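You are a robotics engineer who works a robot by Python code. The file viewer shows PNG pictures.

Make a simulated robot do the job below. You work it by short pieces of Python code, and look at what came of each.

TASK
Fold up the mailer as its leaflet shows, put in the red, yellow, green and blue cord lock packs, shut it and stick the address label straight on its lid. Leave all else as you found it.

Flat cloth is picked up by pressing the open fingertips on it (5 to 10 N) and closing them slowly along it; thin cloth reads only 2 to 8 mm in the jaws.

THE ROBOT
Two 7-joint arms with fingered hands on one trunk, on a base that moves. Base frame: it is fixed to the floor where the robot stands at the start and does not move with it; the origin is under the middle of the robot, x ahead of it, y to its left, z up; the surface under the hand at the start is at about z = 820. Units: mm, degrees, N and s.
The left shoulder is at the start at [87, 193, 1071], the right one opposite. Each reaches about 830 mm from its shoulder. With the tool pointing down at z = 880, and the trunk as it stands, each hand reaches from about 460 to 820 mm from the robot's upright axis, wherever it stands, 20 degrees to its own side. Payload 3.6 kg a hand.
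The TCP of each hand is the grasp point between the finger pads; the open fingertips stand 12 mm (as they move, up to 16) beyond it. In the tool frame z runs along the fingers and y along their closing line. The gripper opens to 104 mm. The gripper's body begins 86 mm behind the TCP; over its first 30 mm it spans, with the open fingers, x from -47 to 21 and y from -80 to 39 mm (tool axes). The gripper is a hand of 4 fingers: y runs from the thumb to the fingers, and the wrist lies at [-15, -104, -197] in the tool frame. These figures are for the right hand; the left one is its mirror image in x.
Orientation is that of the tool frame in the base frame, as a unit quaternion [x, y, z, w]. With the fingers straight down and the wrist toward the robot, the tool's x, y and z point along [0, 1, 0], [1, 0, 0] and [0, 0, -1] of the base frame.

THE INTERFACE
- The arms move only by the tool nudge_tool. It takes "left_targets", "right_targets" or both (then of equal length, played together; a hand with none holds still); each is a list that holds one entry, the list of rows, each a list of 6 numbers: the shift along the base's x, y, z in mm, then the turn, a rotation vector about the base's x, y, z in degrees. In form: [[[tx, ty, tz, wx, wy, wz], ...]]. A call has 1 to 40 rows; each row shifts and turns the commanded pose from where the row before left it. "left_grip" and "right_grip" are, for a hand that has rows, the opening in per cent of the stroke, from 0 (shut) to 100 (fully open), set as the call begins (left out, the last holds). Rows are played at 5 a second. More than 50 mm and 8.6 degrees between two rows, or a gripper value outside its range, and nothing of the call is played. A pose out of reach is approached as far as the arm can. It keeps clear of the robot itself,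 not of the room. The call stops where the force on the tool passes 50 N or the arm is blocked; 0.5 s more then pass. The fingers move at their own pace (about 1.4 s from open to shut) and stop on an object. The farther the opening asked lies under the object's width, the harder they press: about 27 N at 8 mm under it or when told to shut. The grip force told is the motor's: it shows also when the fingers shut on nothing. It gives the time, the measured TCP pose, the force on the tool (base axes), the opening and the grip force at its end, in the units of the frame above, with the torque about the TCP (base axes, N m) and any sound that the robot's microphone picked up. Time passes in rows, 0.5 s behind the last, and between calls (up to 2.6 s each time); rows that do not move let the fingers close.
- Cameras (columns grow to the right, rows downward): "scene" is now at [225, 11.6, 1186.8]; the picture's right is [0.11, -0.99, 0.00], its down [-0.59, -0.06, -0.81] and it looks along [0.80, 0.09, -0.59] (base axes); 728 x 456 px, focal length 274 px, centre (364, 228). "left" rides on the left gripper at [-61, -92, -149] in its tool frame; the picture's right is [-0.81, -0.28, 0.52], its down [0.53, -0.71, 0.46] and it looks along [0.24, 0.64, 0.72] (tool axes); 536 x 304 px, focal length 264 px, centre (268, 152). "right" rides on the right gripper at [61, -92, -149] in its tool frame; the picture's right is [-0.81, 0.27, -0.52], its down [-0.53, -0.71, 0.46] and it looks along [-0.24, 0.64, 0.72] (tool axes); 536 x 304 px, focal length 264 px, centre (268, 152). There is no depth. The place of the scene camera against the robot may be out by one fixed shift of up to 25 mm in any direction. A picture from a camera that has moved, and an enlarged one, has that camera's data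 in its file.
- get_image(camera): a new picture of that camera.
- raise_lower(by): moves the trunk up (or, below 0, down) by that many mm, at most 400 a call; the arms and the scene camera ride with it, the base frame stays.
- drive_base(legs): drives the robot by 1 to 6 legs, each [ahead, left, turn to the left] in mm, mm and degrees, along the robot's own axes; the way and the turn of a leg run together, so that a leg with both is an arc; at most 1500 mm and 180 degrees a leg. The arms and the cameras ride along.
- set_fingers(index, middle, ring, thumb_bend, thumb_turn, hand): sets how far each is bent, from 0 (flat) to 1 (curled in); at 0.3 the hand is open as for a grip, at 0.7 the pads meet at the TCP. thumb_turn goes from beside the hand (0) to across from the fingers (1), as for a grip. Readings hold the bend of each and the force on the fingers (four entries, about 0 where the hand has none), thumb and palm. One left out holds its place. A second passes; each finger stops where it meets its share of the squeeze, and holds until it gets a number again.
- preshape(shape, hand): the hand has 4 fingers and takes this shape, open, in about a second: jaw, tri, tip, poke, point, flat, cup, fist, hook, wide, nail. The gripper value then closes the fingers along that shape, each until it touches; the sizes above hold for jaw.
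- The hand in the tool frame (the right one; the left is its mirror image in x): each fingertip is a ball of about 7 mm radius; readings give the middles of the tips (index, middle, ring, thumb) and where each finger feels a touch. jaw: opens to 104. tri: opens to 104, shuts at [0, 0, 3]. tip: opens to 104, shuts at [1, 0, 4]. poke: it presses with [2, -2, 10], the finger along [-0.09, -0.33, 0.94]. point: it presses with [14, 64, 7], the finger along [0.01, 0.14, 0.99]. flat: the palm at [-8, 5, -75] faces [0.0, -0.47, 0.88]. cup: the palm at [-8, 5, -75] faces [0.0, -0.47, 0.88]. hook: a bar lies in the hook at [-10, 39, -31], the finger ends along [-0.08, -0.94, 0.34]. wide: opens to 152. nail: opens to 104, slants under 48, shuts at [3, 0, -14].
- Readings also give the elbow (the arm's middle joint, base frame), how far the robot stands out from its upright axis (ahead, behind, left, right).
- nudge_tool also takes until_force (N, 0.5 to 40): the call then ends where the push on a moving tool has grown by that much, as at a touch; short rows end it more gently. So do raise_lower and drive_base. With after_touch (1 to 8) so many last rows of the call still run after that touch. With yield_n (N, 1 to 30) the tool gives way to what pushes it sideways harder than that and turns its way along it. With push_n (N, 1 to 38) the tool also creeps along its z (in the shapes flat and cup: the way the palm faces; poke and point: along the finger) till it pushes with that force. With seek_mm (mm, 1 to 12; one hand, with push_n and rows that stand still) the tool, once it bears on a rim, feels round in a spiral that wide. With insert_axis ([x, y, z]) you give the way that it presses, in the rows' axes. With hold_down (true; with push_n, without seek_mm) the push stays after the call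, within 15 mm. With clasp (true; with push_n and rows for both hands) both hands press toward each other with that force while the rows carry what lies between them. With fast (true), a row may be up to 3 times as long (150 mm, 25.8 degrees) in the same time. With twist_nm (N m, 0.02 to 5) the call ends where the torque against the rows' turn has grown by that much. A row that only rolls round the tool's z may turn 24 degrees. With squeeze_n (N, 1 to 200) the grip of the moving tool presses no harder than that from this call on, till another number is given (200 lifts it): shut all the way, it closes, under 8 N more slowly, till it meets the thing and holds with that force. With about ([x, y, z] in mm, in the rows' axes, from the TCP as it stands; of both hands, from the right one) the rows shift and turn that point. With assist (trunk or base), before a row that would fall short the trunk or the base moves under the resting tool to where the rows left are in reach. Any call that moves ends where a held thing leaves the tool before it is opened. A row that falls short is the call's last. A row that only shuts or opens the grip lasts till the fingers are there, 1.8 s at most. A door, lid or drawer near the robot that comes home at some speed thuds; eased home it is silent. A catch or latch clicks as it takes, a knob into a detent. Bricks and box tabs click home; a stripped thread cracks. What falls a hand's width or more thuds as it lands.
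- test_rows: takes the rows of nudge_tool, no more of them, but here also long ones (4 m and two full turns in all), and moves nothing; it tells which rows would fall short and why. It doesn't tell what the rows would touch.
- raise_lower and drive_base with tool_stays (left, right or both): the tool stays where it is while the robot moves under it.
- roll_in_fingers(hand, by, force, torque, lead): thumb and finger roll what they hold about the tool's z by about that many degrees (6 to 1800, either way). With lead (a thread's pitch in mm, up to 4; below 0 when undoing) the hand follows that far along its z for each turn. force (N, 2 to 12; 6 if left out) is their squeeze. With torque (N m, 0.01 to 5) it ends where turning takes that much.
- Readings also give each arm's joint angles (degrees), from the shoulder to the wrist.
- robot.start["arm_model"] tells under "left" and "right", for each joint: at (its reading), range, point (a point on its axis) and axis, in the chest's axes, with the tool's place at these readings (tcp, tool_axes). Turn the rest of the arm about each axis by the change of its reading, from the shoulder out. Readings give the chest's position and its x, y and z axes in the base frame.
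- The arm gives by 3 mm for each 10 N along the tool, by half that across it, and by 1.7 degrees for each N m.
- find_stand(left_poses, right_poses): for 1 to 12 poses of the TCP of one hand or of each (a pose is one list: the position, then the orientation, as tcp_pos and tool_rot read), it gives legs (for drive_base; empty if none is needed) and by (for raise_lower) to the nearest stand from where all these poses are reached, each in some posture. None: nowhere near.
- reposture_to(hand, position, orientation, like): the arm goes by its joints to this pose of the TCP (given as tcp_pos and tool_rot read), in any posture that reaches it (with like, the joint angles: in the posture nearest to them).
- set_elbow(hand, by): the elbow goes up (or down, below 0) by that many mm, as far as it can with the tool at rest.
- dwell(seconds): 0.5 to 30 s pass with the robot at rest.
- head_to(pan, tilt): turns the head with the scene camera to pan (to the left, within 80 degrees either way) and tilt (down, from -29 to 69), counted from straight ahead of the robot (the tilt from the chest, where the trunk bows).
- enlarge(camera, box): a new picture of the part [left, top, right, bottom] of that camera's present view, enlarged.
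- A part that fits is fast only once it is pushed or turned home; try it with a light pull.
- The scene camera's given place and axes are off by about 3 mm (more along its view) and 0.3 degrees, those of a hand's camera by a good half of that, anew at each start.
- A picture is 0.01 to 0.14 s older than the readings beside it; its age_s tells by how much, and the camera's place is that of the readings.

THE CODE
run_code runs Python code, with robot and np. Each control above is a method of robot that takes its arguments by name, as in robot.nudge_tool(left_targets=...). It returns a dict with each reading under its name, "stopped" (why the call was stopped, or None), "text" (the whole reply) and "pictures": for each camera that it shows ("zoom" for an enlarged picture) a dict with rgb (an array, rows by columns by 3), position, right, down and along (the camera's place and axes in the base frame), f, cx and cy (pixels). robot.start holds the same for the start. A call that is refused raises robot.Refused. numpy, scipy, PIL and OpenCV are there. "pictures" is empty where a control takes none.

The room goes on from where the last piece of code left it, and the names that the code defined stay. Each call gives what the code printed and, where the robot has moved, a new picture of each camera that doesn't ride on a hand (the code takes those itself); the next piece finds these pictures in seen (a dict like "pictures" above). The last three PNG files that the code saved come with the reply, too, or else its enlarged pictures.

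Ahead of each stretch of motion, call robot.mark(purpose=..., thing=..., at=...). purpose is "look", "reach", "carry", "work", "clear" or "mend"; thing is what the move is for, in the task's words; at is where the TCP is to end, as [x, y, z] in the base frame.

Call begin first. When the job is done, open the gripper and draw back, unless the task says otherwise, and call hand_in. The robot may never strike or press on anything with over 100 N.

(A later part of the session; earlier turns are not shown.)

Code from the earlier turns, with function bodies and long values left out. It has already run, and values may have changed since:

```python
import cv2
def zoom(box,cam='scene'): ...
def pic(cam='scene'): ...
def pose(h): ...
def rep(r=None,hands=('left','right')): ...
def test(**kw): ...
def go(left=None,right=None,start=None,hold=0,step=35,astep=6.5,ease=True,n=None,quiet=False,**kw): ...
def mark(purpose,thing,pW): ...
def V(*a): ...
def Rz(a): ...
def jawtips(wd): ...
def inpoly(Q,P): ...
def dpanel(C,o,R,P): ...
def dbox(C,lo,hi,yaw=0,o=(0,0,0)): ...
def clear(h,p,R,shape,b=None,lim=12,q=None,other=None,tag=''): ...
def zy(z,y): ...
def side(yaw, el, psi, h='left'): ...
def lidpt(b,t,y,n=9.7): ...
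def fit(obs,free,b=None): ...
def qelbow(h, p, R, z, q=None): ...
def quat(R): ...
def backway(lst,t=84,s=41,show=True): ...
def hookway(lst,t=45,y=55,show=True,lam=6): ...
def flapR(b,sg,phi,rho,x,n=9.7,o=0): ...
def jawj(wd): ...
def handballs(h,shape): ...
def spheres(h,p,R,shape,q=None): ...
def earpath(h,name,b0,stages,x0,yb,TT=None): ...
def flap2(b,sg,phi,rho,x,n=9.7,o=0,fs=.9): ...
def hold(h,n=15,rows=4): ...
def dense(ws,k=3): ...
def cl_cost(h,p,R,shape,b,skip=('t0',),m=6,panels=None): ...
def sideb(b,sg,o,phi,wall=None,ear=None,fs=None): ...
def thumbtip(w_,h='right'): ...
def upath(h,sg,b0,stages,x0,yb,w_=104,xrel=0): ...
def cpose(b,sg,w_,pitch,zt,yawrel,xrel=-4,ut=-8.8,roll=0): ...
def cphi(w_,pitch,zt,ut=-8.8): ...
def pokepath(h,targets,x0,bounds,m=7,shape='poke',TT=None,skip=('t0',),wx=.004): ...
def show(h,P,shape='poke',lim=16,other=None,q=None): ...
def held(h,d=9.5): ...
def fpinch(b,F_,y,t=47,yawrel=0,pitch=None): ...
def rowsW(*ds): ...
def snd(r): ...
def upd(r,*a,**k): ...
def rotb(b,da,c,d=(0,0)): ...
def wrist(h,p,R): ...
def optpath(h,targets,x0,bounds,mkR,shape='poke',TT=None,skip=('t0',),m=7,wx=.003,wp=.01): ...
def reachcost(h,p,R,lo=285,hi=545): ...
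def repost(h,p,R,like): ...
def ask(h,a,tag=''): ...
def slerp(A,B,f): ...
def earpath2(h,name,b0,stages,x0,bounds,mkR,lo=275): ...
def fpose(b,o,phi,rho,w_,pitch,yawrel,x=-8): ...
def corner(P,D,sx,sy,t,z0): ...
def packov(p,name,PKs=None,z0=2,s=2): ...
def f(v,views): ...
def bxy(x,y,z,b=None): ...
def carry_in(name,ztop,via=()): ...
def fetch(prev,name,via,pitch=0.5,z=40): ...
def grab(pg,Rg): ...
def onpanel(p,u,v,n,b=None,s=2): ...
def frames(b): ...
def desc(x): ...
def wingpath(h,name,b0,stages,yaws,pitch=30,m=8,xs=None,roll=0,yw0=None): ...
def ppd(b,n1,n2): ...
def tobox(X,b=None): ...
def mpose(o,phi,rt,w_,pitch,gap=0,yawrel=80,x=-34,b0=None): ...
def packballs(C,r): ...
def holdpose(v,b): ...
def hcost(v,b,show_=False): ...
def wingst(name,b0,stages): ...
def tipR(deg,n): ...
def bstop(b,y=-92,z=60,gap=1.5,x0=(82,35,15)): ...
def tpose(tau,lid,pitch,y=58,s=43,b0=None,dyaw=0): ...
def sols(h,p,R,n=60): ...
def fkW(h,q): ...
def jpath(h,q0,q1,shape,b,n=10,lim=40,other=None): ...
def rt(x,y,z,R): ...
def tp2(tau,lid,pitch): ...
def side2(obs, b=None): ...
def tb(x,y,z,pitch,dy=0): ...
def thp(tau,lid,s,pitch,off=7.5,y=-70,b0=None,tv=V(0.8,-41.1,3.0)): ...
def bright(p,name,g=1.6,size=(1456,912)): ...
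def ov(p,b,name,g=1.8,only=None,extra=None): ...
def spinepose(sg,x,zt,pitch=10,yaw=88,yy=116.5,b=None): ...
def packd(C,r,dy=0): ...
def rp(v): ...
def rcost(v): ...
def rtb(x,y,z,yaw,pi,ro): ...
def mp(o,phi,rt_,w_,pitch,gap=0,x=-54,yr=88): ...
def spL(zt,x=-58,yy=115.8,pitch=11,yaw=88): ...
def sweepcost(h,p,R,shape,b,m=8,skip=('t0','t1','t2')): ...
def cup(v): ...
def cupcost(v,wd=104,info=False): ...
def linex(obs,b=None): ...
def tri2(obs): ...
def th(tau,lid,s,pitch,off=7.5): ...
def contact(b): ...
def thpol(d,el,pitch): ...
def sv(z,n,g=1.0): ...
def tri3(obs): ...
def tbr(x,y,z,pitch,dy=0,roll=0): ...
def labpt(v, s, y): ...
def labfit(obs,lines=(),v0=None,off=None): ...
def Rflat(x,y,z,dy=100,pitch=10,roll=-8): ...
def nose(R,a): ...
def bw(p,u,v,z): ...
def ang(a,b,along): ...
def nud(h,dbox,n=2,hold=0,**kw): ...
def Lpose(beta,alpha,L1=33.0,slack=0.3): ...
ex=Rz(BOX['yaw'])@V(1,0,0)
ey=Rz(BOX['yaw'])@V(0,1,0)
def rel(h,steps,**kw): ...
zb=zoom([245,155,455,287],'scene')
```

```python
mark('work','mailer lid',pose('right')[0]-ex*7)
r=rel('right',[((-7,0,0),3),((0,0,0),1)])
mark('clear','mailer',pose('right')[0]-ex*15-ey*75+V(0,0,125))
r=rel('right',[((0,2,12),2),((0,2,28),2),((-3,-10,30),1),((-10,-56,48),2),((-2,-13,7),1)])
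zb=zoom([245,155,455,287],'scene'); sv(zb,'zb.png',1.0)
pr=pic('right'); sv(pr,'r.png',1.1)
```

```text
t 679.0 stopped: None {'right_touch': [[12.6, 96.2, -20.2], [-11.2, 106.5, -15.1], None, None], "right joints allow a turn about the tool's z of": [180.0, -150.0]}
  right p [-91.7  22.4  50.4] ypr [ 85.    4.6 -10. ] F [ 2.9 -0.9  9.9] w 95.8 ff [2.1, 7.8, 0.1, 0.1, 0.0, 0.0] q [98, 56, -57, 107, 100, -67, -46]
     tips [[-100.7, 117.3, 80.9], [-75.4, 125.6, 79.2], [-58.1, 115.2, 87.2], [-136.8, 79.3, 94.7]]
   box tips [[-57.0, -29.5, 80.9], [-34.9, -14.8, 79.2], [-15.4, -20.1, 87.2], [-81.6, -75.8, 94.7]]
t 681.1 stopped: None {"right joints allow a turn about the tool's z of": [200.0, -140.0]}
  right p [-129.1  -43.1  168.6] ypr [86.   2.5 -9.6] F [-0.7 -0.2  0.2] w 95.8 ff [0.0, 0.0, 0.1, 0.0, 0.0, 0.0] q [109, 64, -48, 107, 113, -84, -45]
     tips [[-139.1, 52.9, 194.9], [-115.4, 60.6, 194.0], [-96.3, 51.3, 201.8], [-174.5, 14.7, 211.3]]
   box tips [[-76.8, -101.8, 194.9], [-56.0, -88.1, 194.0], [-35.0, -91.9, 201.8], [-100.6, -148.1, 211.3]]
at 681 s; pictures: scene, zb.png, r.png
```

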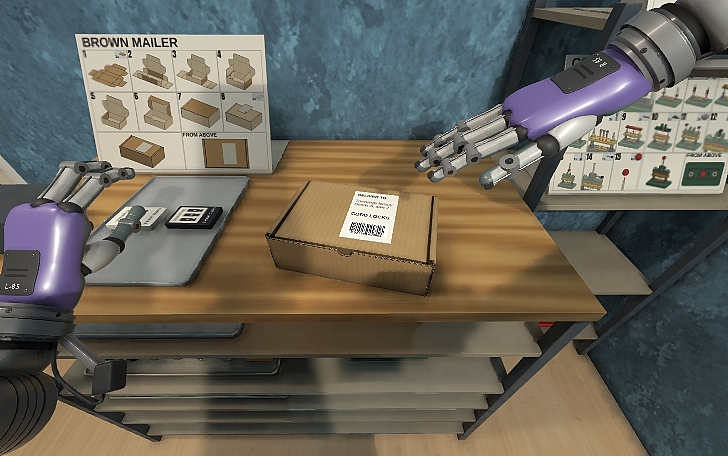

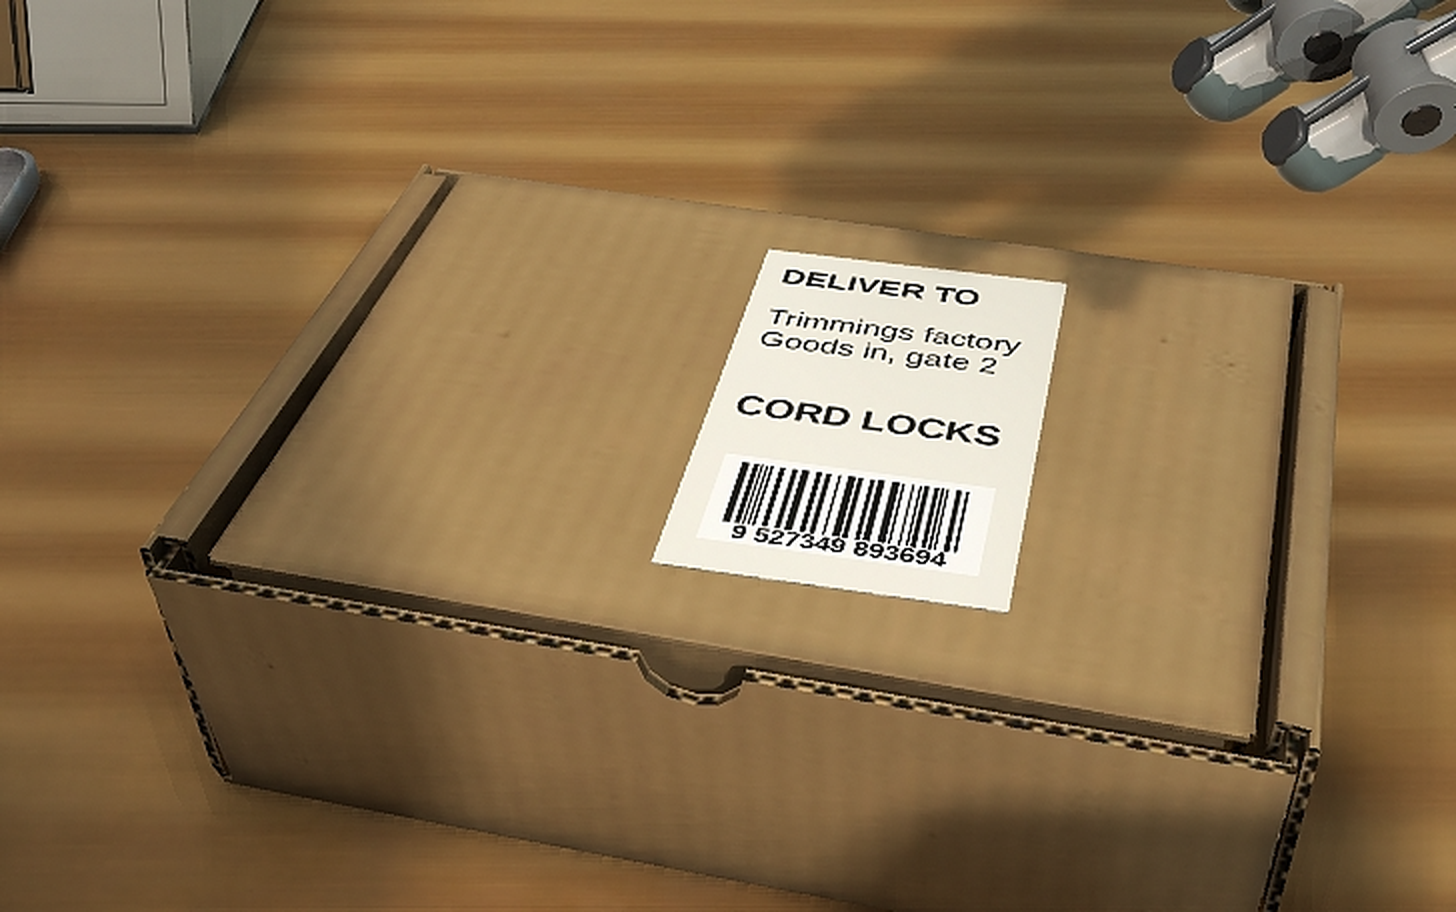

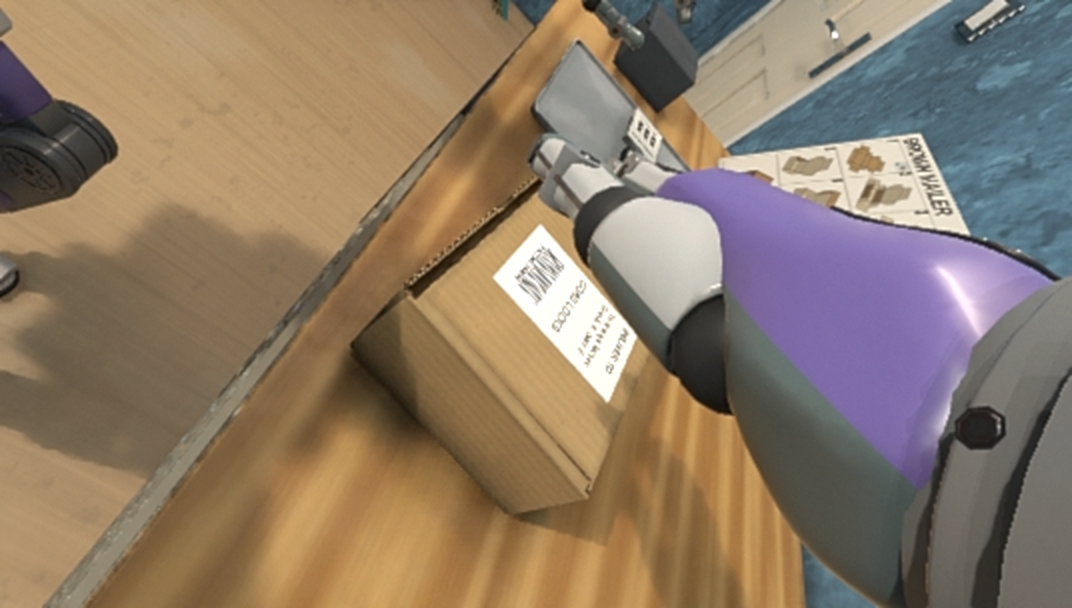

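```python
src_=np.float32([(457,175),(1295,285),(209,560),(1250,739)]); dst=np.float32([(76,110.6),(76,-110.6),(-75,110.6),(-75,-110.6)])
H=cv2.getPerspectiveTransform(src_,dst); L4=cv2.perspectiveTransform(np.float32([[(768,249),(1067,283),(651,561),(1009,612)]]),H)[0]
print(np.round(L4,1),'centre',np.round(L4.mean(0),1),'edge angles',[round(float(x),1) for x in (ang(L4[1],L4[0],'y'),ang(L4[3],L4[2],'y'),ang(L4[2],L4[0],'x'),ang(L4[3],L4[1],'x'))])
zr=zoom([165,100,335,265],'right'); sv(zr,'zr.png',1.1)
z2=zoom([400,235,450,266],'scene'); sv(z2,'z2.png',1.2)
ps=pic('scene'); bright(ps,'s.png',1.1)
```

```text
[[ 61.8  20.9]
 [ 64.3 -55.3]
 [-53.9  17.7]
 [-51.6 -59.3]] centre [  5.2 -19. ] edge angles [1.9, 1.7, 1.6, 2.0]
at 681 s; pictures: zr.png, z2.png, s.png
```

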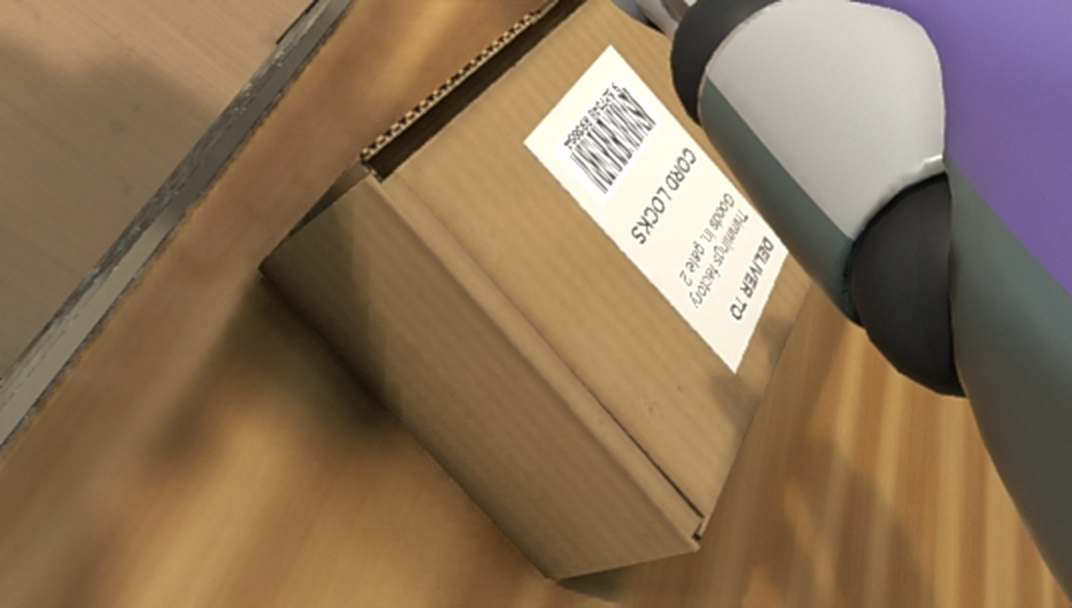

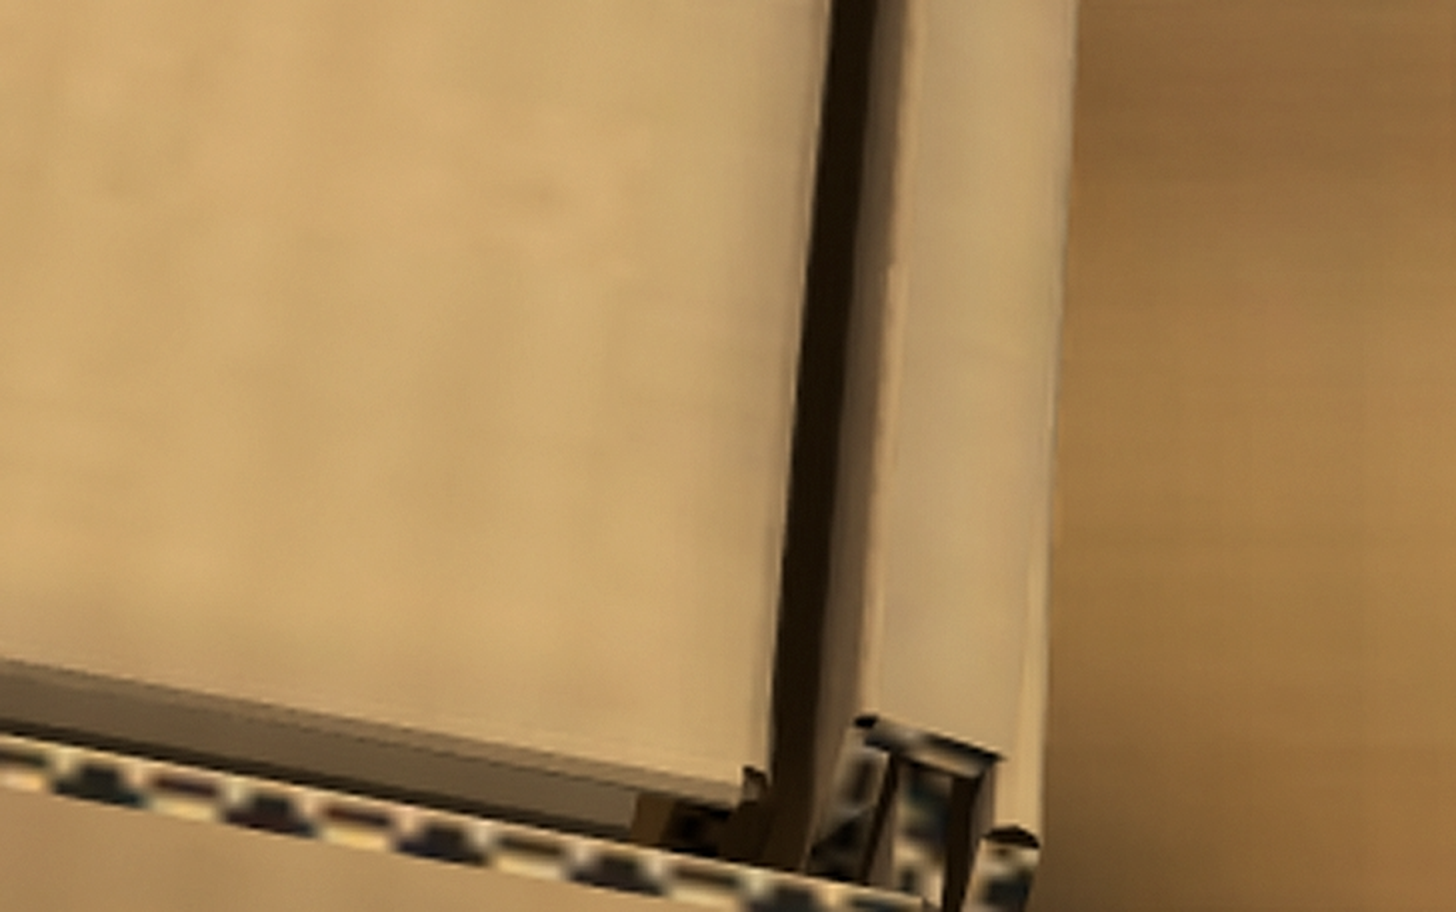

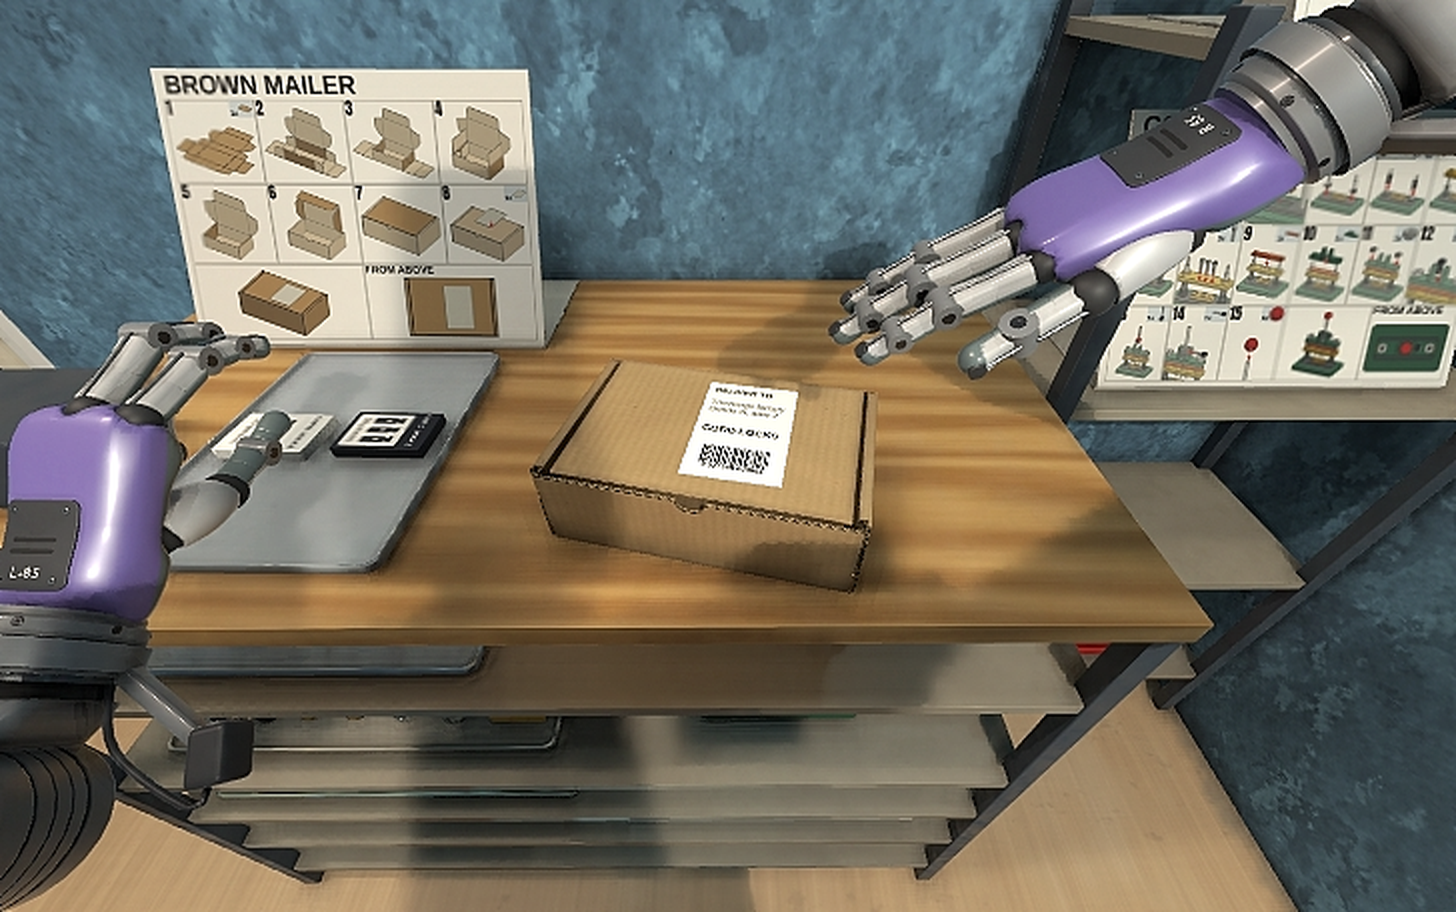

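```python
pl_,Rl=pose('left'); pR,RR=pose('right')
Lw=[(pl_+V(-25,75,45),Rl)]; Rw=[(pR+V(-25,-55,30),RR)]
r=test(left=Lw,right=Rw)
if 'every row' in r['text']:
    mark('clear','mailer',Lw[0][0])
    r=go(left=Lw,right=Rw,n=7,left_grip=100,right_grip=100,squeeze_n=200)
    r=upd(robot.dwell(seconds=4)); rep(r)
    zb=zoom([245,155,455,287],'scene'); sv(zb,'zb.png',1.0)
    ps=pic('scene'); bright(ps,'s.png',1.1)
```

```text
every row is in reach
left fingertips at the last pose, as now bent (base frame): [[403.0, -93.0, 1043.0], [407.0, -76.0, 1043.0], [336.0, -43.0, 1016.0], [390.0, -84.0, 996.0]]
right fingertips at the last pose, as now bent (base frame): [[261.0, -568.0, 1044.0], [285.0, -563.0, 1044.0], [304.0, -576.0, 1052.0], [221.0, -599.0, 1060.0]]
t 682.9 stopped: None {"left joints allow a turn about the tool's z of": [210.0, -30.0], "right joints allow a turn about the tool's z of": [190.0, -130.0]}
  left p [-109.8  494.3  183. ] ypr [-6.2 75.7 -0.3] F [-0.3  0.7 -0.1] w 101.6 ff [0.0, 0.0, 0.0, 0.0, 0.0, 0.1] q [2, 47, 29, 136, -62, -14, 115]
     tips [[-93.7, 484.1, 239.7], [-90.0, 501.7, 239.3], [-162.5, 524.6, 189.7], [-121.9, 495.3, 125.2]]
  right p [-153.5 -101.1  200.3] ypr [85.9  2.4 -9.8] F [-0.2  0.1  0.1] w 95.8 ff [0.0, 0.0, 0.0, 0.1, 0.0, 0.0] q [109, 71, -44, 104, 120, -90, -50]
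     tips [[-163.3, -4.9, 226.5], [-139.6, 2.7, 225.5], [-120.5, -6.7, 233.4], [-198.8, -43.0, 242.8]]
t 686.9 stopped: None {'left_mean force': [-0.1, -0.14, -0.1], 'right_mean force': [0.02, -0.07, -0.14]}
  left p [-109.7  494.1  183. ] ypr [-6.2 75.8 -0.4] F [ 0.7 -0.9 -0.3] w 101.6 ff [0.0, 0.0, 0.0, 0.0, 0.0, 0.0] q [2, 47, 29, 136, -62, -14, 115]
     tips [[-93.7, 483.9, 239.7], [-90.0, 501.5, 239.3], [-162.4, 524.5, 189.6], [-121.8, 495.0, 125.2]]
  right p [-153.2 -101.   200. ] ypr [85.9  2.4 -9.8] F [ 0.2  0.3 -0.7] w 95.8 ff [0.0, 0.0, 0.0, 0.0, 0.0, 0.1] q [109, 71, -44, 104, 119, -90, -50]
     tips [[-163.0, -4.9, 226.2], [-139.3, 2.8, 225.2], [-120.2, -6.6, 233.1], [-198.5, -43.0, 242.5]]
at 687 s; pictures: scene, zb.png, s.png
```

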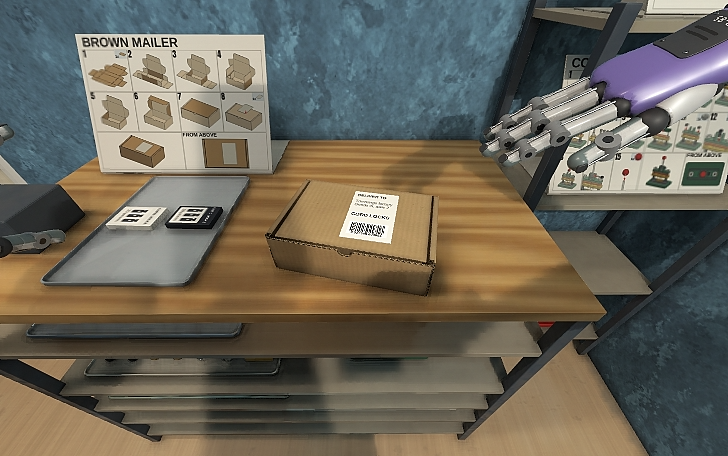

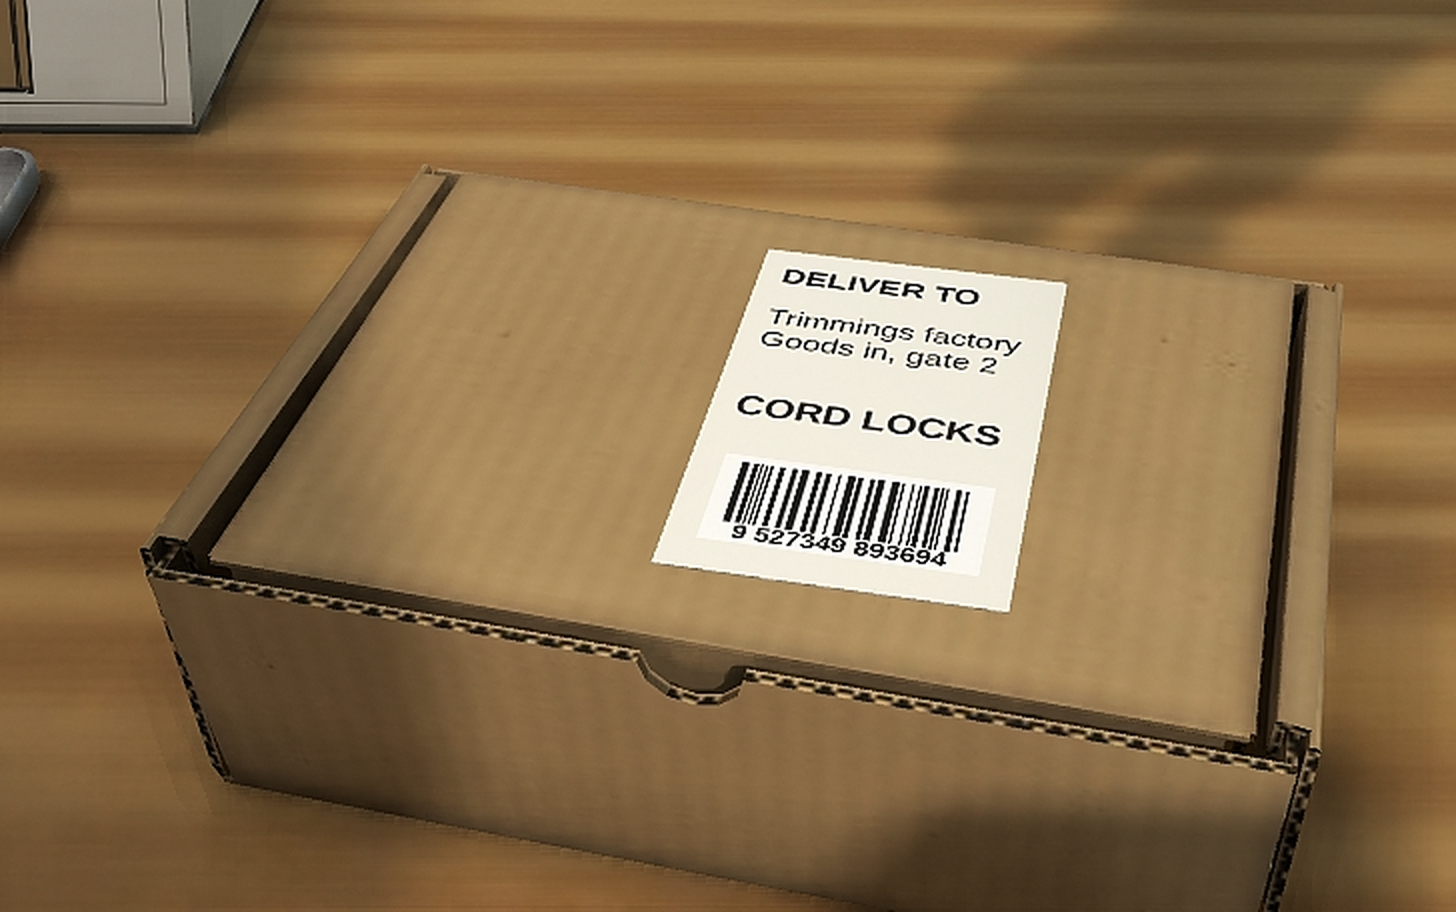

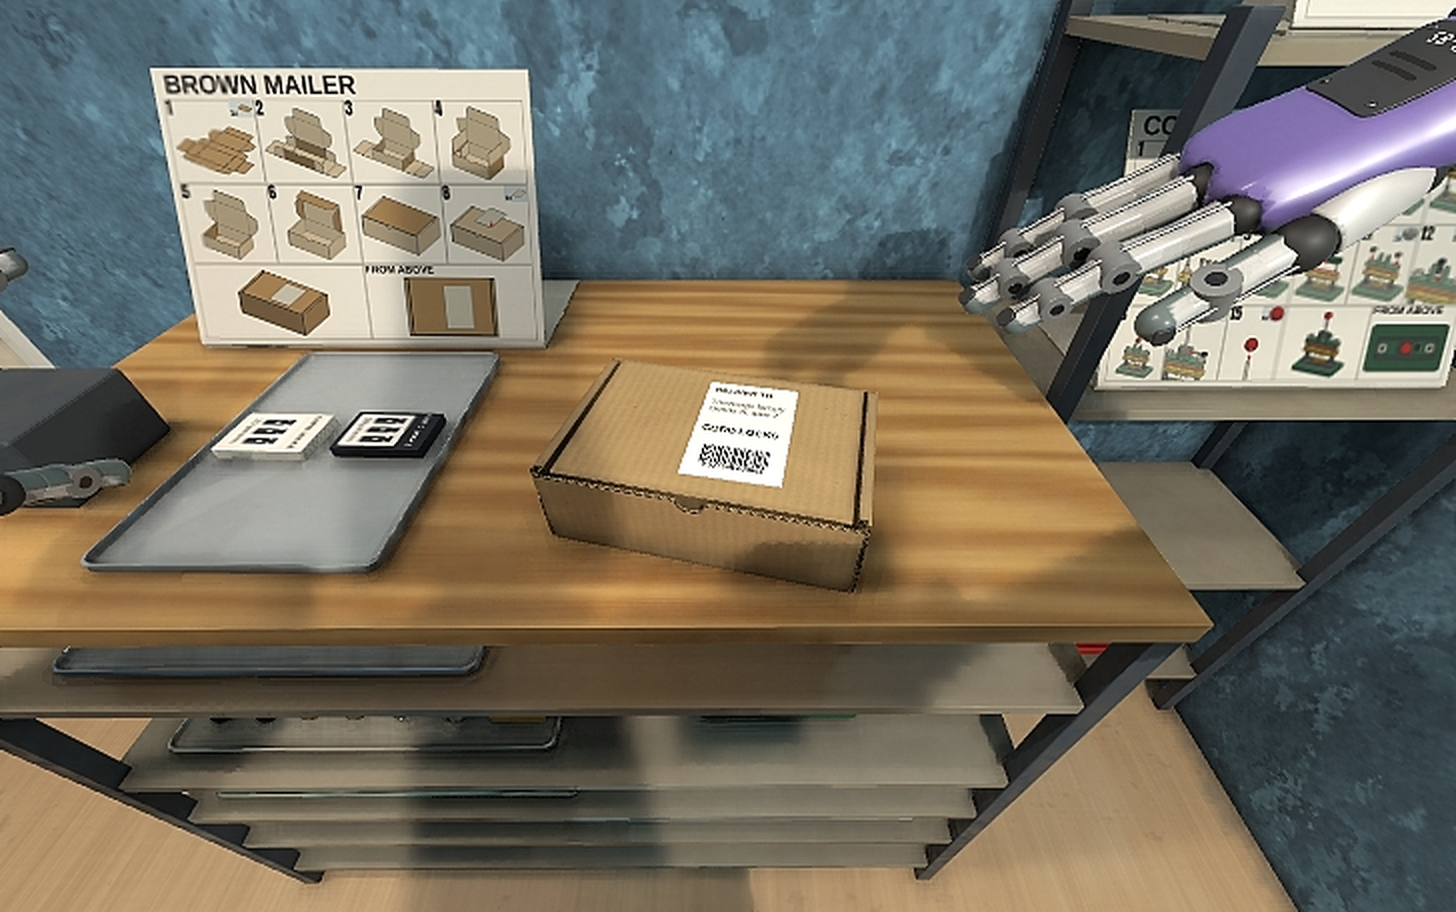

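Request:
hand_in()

```text
Handed in.
```

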